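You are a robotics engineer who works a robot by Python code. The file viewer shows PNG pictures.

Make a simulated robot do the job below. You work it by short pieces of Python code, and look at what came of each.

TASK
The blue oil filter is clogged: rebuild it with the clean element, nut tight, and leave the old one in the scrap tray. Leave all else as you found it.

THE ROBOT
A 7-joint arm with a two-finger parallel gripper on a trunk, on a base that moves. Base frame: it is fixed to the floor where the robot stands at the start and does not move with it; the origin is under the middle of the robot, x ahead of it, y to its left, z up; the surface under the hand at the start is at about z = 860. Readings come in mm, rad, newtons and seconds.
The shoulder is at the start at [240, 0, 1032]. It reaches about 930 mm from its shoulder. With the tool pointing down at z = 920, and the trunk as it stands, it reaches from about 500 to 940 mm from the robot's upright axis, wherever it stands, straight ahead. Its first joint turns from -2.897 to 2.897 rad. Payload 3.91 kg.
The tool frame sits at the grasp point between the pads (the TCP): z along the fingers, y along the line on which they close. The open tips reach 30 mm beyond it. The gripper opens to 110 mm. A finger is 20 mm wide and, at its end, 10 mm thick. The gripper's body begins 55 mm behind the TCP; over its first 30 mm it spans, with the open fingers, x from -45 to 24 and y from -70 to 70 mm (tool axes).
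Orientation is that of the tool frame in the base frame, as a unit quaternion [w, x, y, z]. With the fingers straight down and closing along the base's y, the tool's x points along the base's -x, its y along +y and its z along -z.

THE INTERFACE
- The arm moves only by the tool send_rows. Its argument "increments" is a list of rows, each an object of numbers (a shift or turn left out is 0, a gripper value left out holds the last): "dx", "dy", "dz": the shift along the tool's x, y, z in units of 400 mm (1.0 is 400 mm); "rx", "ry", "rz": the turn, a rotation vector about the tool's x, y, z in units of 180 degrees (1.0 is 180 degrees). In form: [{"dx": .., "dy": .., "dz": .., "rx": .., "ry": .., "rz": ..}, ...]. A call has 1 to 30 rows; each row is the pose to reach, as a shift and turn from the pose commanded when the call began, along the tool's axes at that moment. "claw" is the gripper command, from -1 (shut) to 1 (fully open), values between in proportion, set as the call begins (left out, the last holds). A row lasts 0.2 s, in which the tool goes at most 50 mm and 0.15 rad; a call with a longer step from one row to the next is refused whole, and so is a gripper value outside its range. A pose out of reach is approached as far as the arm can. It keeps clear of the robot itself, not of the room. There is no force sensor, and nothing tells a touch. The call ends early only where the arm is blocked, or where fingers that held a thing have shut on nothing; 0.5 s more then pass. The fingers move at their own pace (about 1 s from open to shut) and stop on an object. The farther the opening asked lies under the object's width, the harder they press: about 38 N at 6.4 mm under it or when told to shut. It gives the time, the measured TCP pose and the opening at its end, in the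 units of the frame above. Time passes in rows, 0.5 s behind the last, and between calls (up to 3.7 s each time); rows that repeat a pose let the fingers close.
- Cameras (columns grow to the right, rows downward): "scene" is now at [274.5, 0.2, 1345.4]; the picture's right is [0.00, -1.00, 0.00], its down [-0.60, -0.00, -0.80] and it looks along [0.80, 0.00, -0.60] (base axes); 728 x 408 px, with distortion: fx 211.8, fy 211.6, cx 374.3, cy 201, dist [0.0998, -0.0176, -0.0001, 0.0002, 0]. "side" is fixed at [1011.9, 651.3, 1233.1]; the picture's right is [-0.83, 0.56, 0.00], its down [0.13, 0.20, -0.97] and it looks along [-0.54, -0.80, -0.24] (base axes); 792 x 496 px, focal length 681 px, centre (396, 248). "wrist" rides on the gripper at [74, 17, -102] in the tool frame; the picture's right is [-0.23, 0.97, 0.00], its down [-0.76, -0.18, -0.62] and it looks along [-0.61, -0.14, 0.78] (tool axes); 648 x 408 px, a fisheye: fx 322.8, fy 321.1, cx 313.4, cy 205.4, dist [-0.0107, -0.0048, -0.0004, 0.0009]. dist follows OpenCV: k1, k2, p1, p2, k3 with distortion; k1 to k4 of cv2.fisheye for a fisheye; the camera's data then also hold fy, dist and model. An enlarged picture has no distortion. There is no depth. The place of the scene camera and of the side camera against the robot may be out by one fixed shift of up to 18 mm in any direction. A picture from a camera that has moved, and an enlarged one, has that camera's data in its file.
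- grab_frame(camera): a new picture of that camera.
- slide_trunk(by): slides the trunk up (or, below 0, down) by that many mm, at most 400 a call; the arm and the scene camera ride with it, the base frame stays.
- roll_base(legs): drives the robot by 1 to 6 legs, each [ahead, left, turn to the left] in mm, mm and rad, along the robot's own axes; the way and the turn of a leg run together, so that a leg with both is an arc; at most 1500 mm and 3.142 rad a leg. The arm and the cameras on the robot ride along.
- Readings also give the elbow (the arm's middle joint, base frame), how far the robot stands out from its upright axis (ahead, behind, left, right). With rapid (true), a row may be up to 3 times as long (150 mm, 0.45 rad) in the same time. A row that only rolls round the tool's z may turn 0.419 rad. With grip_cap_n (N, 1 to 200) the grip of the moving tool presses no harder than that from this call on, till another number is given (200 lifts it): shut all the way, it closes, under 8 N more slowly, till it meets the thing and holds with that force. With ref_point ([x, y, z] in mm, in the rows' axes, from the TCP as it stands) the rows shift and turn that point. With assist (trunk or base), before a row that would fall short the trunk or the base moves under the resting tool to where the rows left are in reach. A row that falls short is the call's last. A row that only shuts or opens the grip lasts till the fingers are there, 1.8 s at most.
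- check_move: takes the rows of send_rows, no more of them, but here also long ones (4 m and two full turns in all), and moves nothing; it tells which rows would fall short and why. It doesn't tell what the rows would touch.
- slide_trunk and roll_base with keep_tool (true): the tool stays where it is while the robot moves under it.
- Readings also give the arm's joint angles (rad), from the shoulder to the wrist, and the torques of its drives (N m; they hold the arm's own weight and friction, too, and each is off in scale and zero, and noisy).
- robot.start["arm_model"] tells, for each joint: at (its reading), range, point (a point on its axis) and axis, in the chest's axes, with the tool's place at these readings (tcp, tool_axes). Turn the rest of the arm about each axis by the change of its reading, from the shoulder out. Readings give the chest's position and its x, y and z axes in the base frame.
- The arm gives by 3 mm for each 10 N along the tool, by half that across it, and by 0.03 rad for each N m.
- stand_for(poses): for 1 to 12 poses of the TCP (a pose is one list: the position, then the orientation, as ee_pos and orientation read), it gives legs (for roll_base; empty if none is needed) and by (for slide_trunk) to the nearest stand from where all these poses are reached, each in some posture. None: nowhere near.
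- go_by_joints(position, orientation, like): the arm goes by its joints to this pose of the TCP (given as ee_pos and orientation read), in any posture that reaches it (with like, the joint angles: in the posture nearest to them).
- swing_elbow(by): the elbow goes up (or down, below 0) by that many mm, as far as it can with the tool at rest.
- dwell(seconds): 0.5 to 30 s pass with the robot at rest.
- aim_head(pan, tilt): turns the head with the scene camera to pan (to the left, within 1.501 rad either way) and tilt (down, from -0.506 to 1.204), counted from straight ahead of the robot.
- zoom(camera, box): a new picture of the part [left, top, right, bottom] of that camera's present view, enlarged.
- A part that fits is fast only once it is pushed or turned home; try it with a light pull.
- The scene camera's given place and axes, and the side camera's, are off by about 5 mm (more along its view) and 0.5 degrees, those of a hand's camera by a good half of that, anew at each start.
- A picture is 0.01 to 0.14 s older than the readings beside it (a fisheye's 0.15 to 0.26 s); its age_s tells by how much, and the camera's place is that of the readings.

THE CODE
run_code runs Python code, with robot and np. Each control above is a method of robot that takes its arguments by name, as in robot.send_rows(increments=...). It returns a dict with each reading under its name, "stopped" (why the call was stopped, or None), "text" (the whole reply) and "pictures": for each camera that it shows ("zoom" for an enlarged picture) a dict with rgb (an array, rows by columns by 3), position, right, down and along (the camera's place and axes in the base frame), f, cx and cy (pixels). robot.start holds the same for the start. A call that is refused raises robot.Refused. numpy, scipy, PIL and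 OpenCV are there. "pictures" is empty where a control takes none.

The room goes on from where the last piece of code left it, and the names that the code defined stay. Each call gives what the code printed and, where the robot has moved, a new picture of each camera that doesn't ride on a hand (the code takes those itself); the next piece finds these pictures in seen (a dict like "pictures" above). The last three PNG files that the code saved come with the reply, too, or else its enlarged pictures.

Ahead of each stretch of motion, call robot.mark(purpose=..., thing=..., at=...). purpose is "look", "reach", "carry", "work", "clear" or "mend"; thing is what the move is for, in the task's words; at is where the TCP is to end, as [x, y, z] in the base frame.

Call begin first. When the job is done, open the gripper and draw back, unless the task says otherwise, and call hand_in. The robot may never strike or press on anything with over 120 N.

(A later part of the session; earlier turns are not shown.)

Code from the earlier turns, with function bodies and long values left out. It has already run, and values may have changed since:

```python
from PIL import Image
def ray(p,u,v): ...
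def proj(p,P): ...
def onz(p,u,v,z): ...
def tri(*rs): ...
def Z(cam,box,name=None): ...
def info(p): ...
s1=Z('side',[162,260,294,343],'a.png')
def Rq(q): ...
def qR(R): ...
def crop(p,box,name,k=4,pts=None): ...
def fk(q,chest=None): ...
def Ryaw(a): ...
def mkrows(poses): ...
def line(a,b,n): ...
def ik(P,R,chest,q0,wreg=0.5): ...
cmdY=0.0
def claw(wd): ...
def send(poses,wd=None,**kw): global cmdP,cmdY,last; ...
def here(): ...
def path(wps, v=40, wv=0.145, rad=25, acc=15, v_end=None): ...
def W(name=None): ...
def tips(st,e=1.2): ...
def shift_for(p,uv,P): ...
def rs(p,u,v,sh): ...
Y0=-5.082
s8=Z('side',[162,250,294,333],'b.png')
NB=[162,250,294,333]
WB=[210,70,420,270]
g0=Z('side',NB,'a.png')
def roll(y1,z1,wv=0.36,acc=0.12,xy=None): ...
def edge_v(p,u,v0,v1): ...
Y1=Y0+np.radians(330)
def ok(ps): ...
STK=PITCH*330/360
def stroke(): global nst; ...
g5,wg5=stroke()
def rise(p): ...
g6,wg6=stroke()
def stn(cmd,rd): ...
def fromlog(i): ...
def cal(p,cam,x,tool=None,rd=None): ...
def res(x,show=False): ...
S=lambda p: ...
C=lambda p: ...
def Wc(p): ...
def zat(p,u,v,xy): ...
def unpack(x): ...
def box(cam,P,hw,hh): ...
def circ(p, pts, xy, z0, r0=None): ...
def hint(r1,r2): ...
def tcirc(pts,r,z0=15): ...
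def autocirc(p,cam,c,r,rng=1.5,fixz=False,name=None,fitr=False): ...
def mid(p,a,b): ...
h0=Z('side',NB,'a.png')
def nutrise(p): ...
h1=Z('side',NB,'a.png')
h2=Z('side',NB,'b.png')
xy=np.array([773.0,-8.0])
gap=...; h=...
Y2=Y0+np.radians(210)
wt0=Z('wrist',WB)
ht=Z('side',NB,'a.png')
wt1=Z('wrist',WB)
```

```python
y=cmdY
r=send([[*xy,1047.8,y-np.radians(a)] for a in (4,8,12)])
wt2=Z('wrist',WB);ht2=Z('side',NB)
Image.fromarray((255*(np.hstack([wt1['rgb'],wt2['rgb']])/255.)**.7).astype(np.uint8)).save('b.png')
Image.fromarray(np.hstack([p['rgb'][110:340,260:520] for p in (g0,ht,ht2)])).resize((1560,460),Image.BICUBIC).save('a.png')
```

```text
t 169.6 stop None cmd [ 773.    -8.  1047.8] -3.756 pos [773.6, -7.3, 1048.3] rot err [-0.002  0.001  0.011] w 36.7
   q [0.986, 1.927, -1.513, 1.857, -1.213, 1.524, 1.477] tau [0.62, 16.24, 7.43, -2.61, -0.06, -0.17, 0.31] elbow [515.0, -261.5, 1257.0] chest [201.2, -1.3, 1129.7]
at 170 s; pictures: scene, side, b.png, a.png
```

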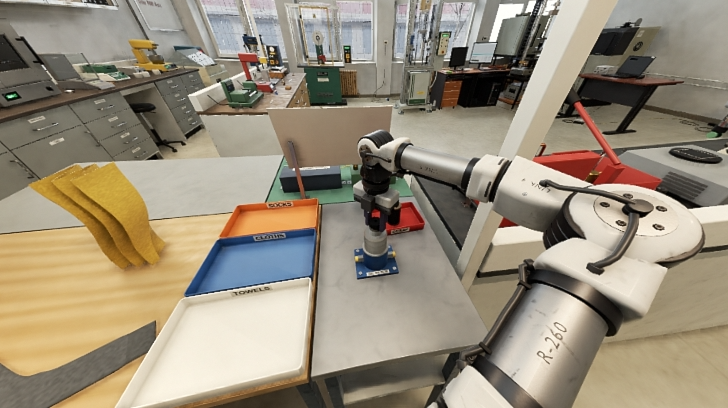

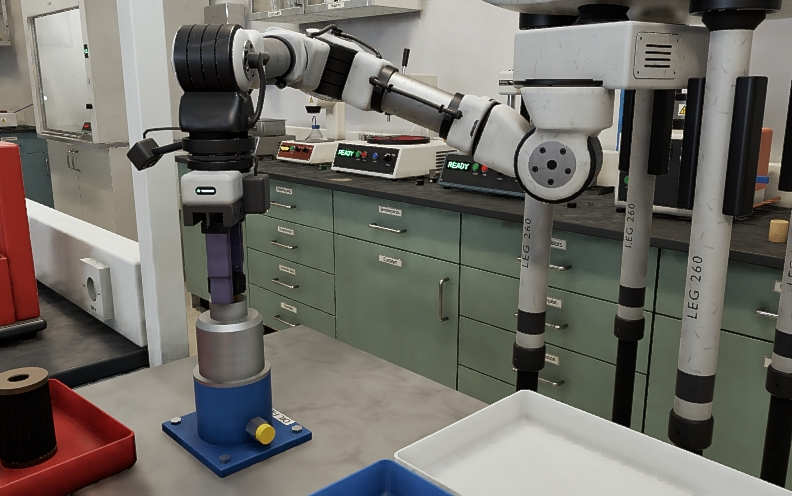

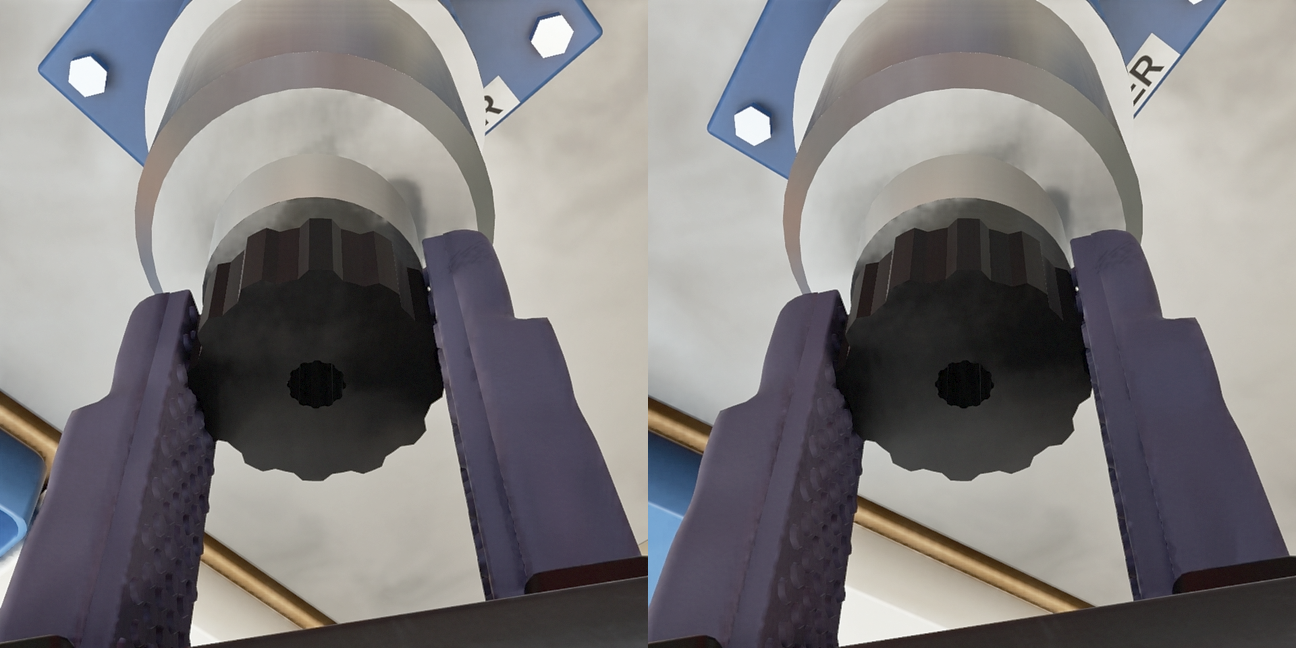

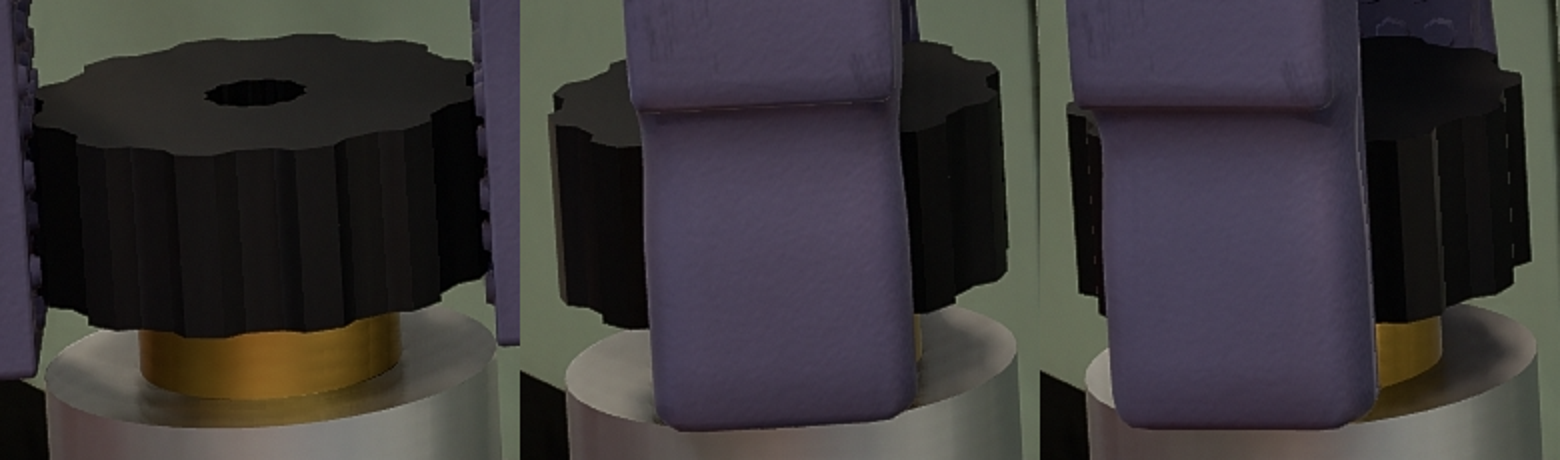

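```python
y=cmdY
r=send([[*xy,1047.8,y-np.radians(a)] for a in (4,9,13,16)])
wt3=Z('wrist',WB);ht3=Z('side',NB)
Image.fromarray((255*(np.hstack([wt2['rgb'],wt3['rgb']])/255.)**.7).astype(np.uint8)).save('b.png')
Image.fromarray(np.hstack([p['rgb'][110:340,260:520] for p in (g0,ht2,ht3)])).resize((1560,460),Image.BICUBIC).save('a.png')
```

```text
t 170.8 stop None cmd [ 773.    -8.  1047.8] -4.035 pos [772.2, -6.9, 1048.9] rot err [ 0.001 -0.003 -0.   ] w 36.2
   q [0.984, 1.897, -1.492, 1.857, -1.237, 1.55, 1.773] tau [1.72, 15.89, 5.93, -2.57, -0.02, 0.46, 0.08] elbow [519.3, -264.5, 1248.0] chest [201.1, -1.1, 1130.1]
at 171 s; pictures: scene, side, b.png, a.png
```

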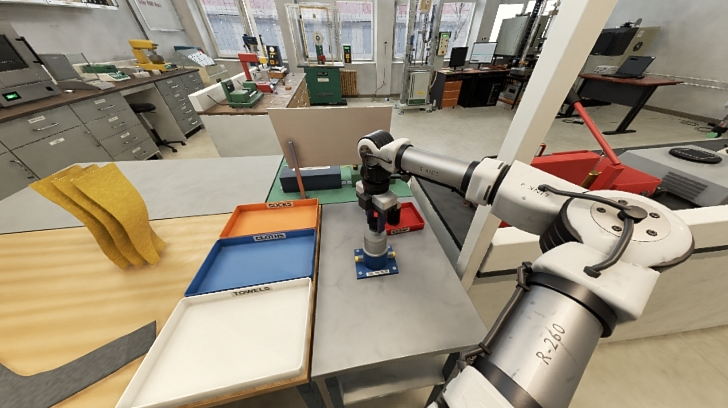

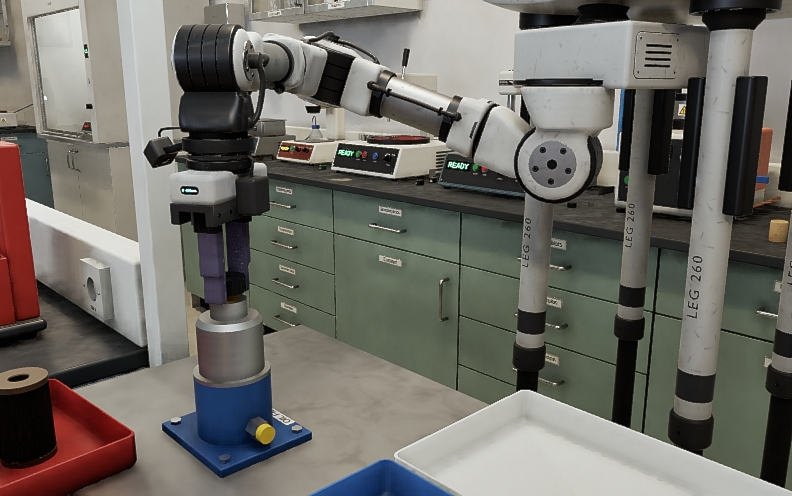

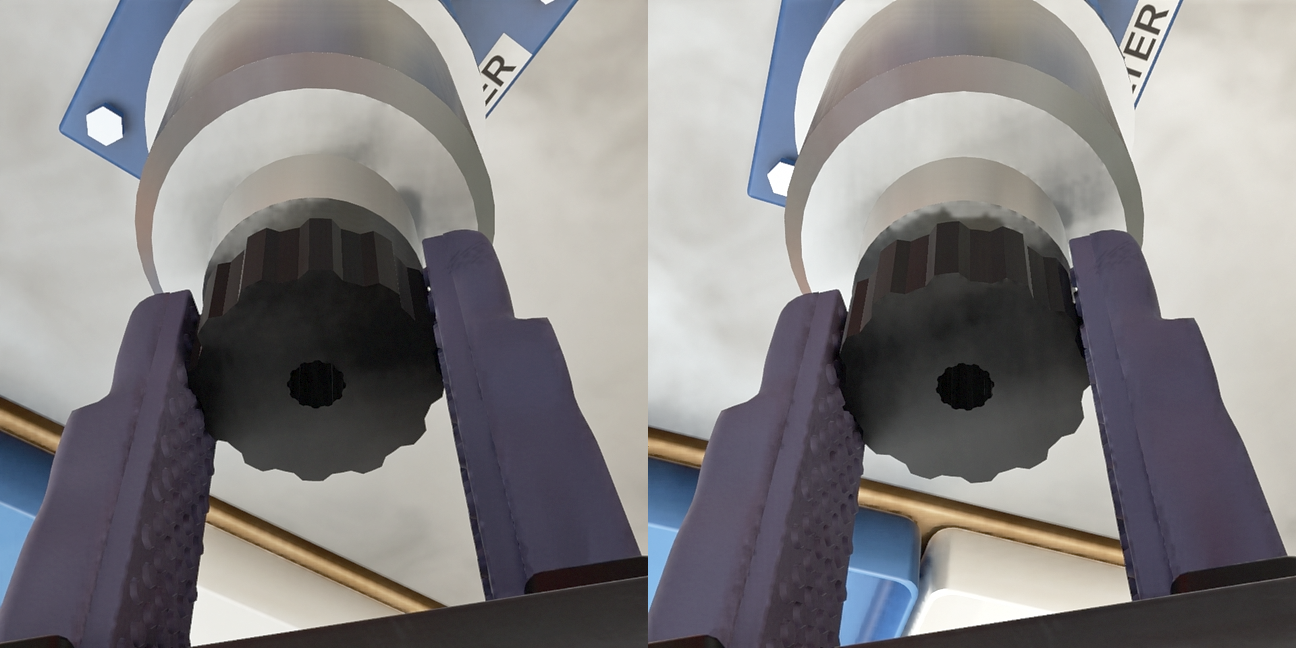

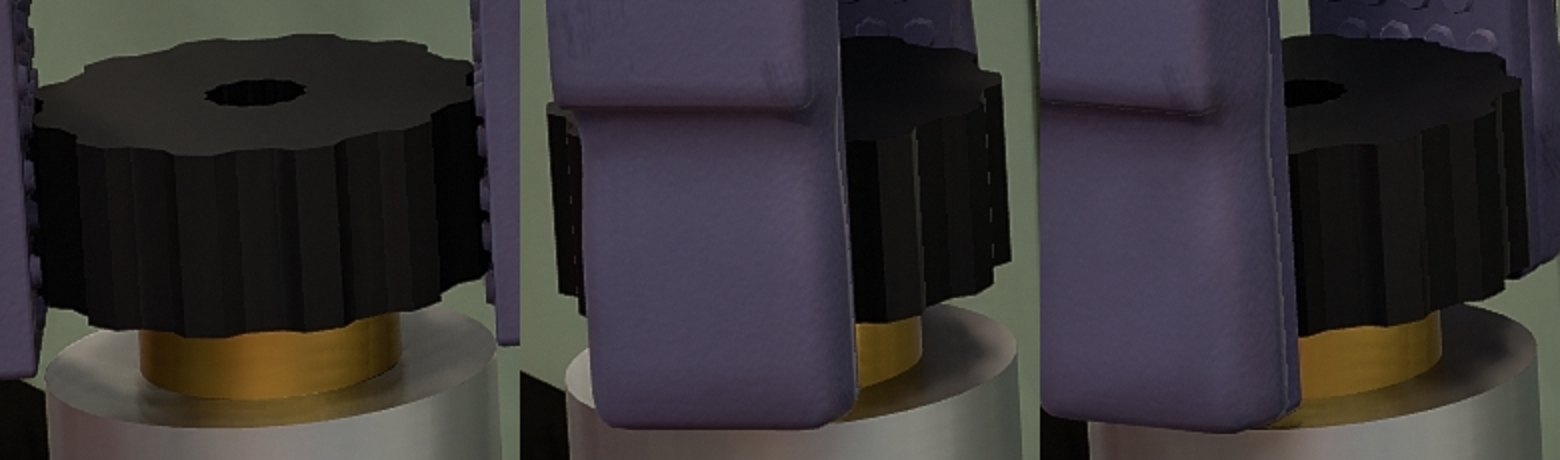

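```python
robot.mark(purpose='clear',thing='nut',at=[690,60,1170])
send([here()],wd=80)
send(ok(path([[*xy,1130,cmdY],[690,60,1170,cmdY]],rad=35)),wd=110)
```

```text
t 171.7 stop None cmd [ 773.    -8.  1047.8] -4.035 pos [772.1, -7.3, 1048.7] rot err [ 0.001 -0.003 -0.002] w 79.6
   q [0.984, 1.897, -1.492, 1.857, -1.237, 1.55, 1.775] tau [-0.03, 16.51, 7.65, -2.43, 0.0, -0.03, -0.09] elbow [519.3, -264.5, 1248.0] chest [201.2, -1.3, 1130.0]
t 173.6 stop None cmd [ 690.   60. 1170.] -4.035 pos [691.6, 60.9, 1168.9] rot err [-0.002 -0.004 -0.002] w 109.5
   q [0.969, 2.028, -1.183, 1.946, -1.002, 1.724, 2.007] tau [0.54, 12.83, 6.8, -3.76, 0.04, -0.11, -0.05] elbow [510.4, -243.3, 1300.0] chest [201.2, -1.3, 1129.4]
at 174 s; pictures: scene, side
```

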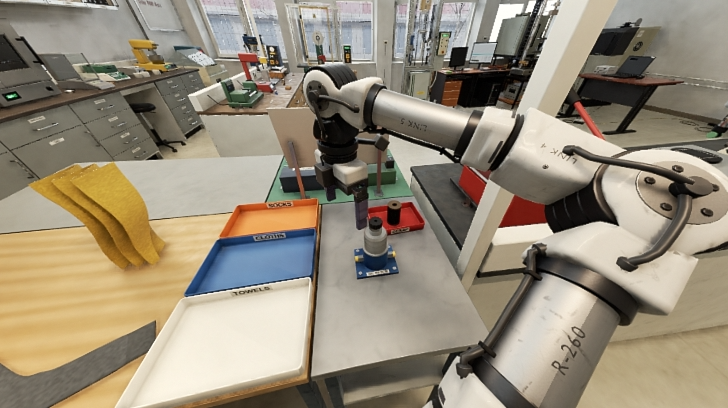

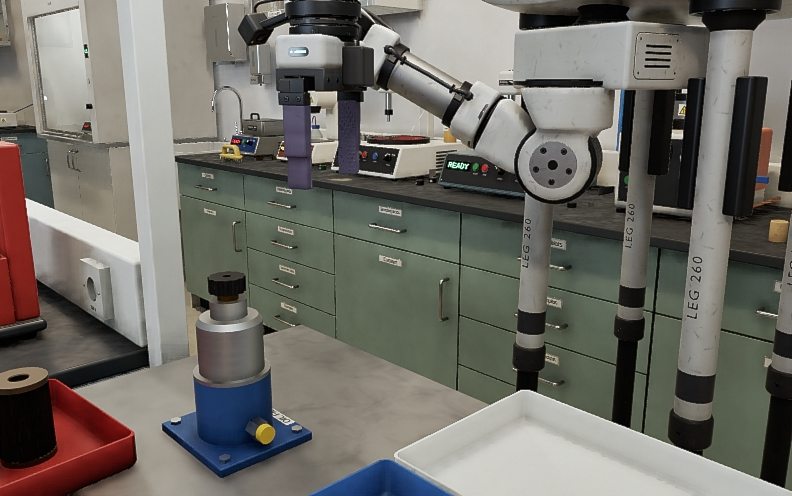

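```python
F1=Z('side',[162,260,294,343]);F2=Z('side',[0,240,400,490],'b.png');F3=Z('scene',[300,185,480,345],'c.png')
Image.fromarray(np.hstack([s1['rgb'][30:450,180:630],F1['rgb'][30:450,180:630]])).resize((1350,630),Image.BICUBIC).save('a.png')
for p in (s1,F1):
    a=p['rgb'][82:112,350:425].astype(float).mean(2);m=np.clip((np.median(a)-a)/np.median(a)-.3,0,None);vv,uu=np.mgrid[82:112,350:425]
    print('hole',(m*uu).sum()/m.sum(),(m*vv).sum()/m.sum(),'top edge',np.mean([edge_v(p,u,58,90) for u in range(315,470,3)]),'neck edge',np.mean([edge_v(p,u,255,272) for u in range(350,430,3)]))
```

```text
hole 387.02067088330716 96.31643904407754 top edge 70.76072071592812 neck edge 262.71181769727673
hole 387.2912087365935 96.32322877562449 top edge 70.89073852726914 neck edge 263.37054683121
at 174 s; pictures: b.png, c.png, a.png
```

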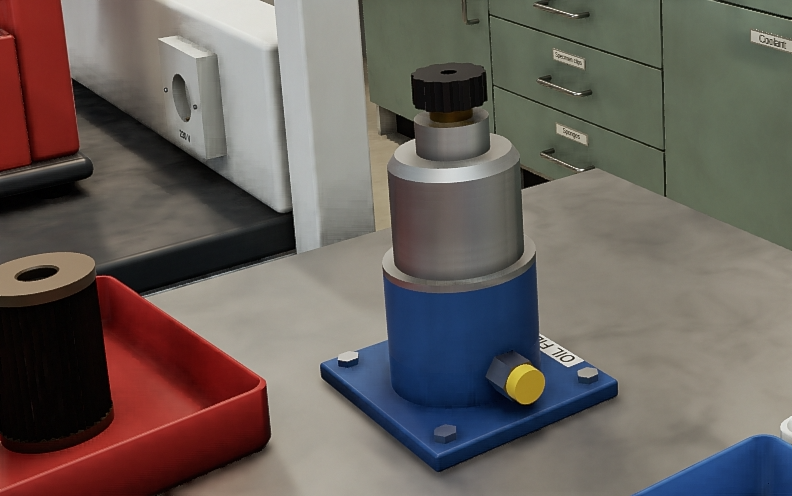

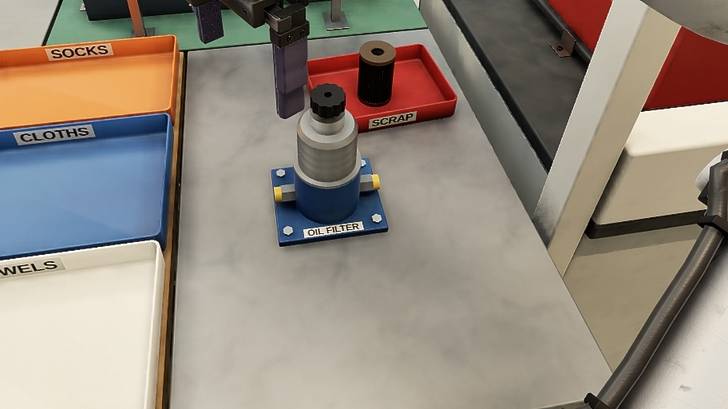

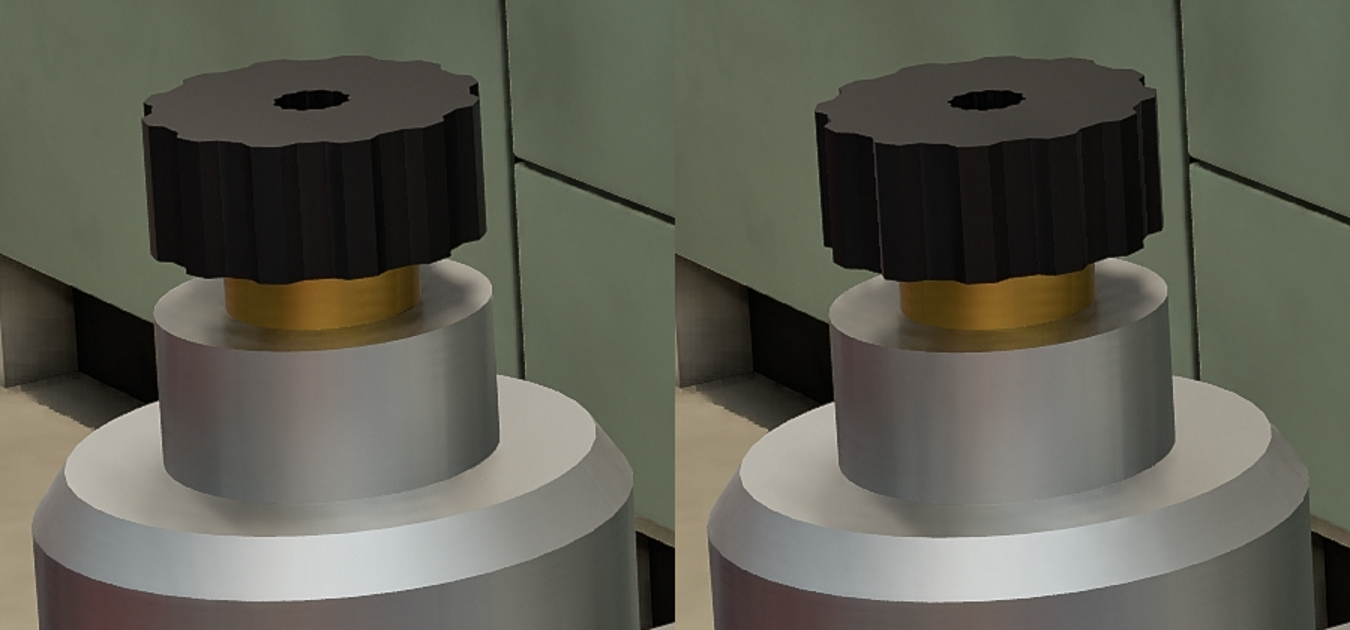

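```python
def sil(p,us,v0,v1):
    # sub-pixel place of a light-to-dark edge by integrating coverage
    out=[]
    for u in us:
        c=p['rgb'][v0:v1,u].astype(float).mean(1);i=np.abs(np.diff(c)).argmax();a=c[i-5:i-2].mean();b=c[i+4:i+7].mean()
        out.append(v0+i-2.5+((c[i-2:i+4]-b)/(a-b)).sum())
    return np.array(out)
F4=Z('side',NB)
us=range(300,476)
print('top outline first/now',sil(s1,us,55,100).mean(),sil(F1,us,55,100).mean(),'|',sil(s8,us,115,160).mean(),sil(F4,us,115,160).mean())
print('held: first',sil(g0,us,115,160).mean(),' 120deg before seat',sil(h,us,112,160).mean(),' after first stroke',sil(h2,us,95,140).mean())
def collar(p,v0,v1):
    a=p['rgb'][v0:v1,365:425].astype(float).mean(1);return (a[:,0]-a[:,2]).round()
print(collar(s8,303,318));print(collar(F4,303,318))
Image.fromarray(np.hstack([p['rgb'][260:335,315:475] for p in (s8,F4)])).resize((1600,375),Image.BICUBIC).save('a.png')
```

```text
code67:6: RuntimeWarning: Mean of empty slice.
  c=p['rgb'][v0:v1,u].astype(float).mean(1);i=np.abs(np.diff(c)).argmax();a=c[i-5:i-2].mean();b=c[i+4:i+7].mean()
numpy/_core/_methods.py:144: RuntimeWarning: invalid value encountered in scalar divide
  ret = ret.dtype.type(ret / rcount)
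top outline first/now nan nan | 131.7575614146167 nan
held: first 131.7541251396339  120deg before seat nan  after first stroke nan
[87. 86. 86. 84. 81. 76. 69. 63. 60. 59. 59. 59. 58. 57. 56.]
[87. 86. 85. 83. 80. 75. 69. 63. 60. 59. 59. 58. 58. 57. 56.]
at 174 s; pictures: a.png
```

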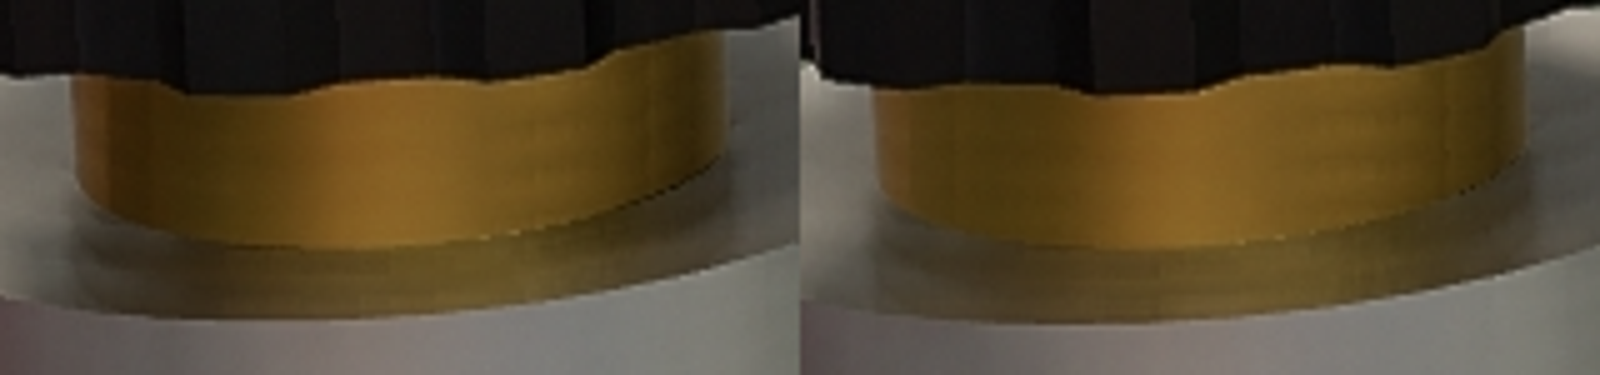

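Request:
hand_in()

```text
Handed in.
```

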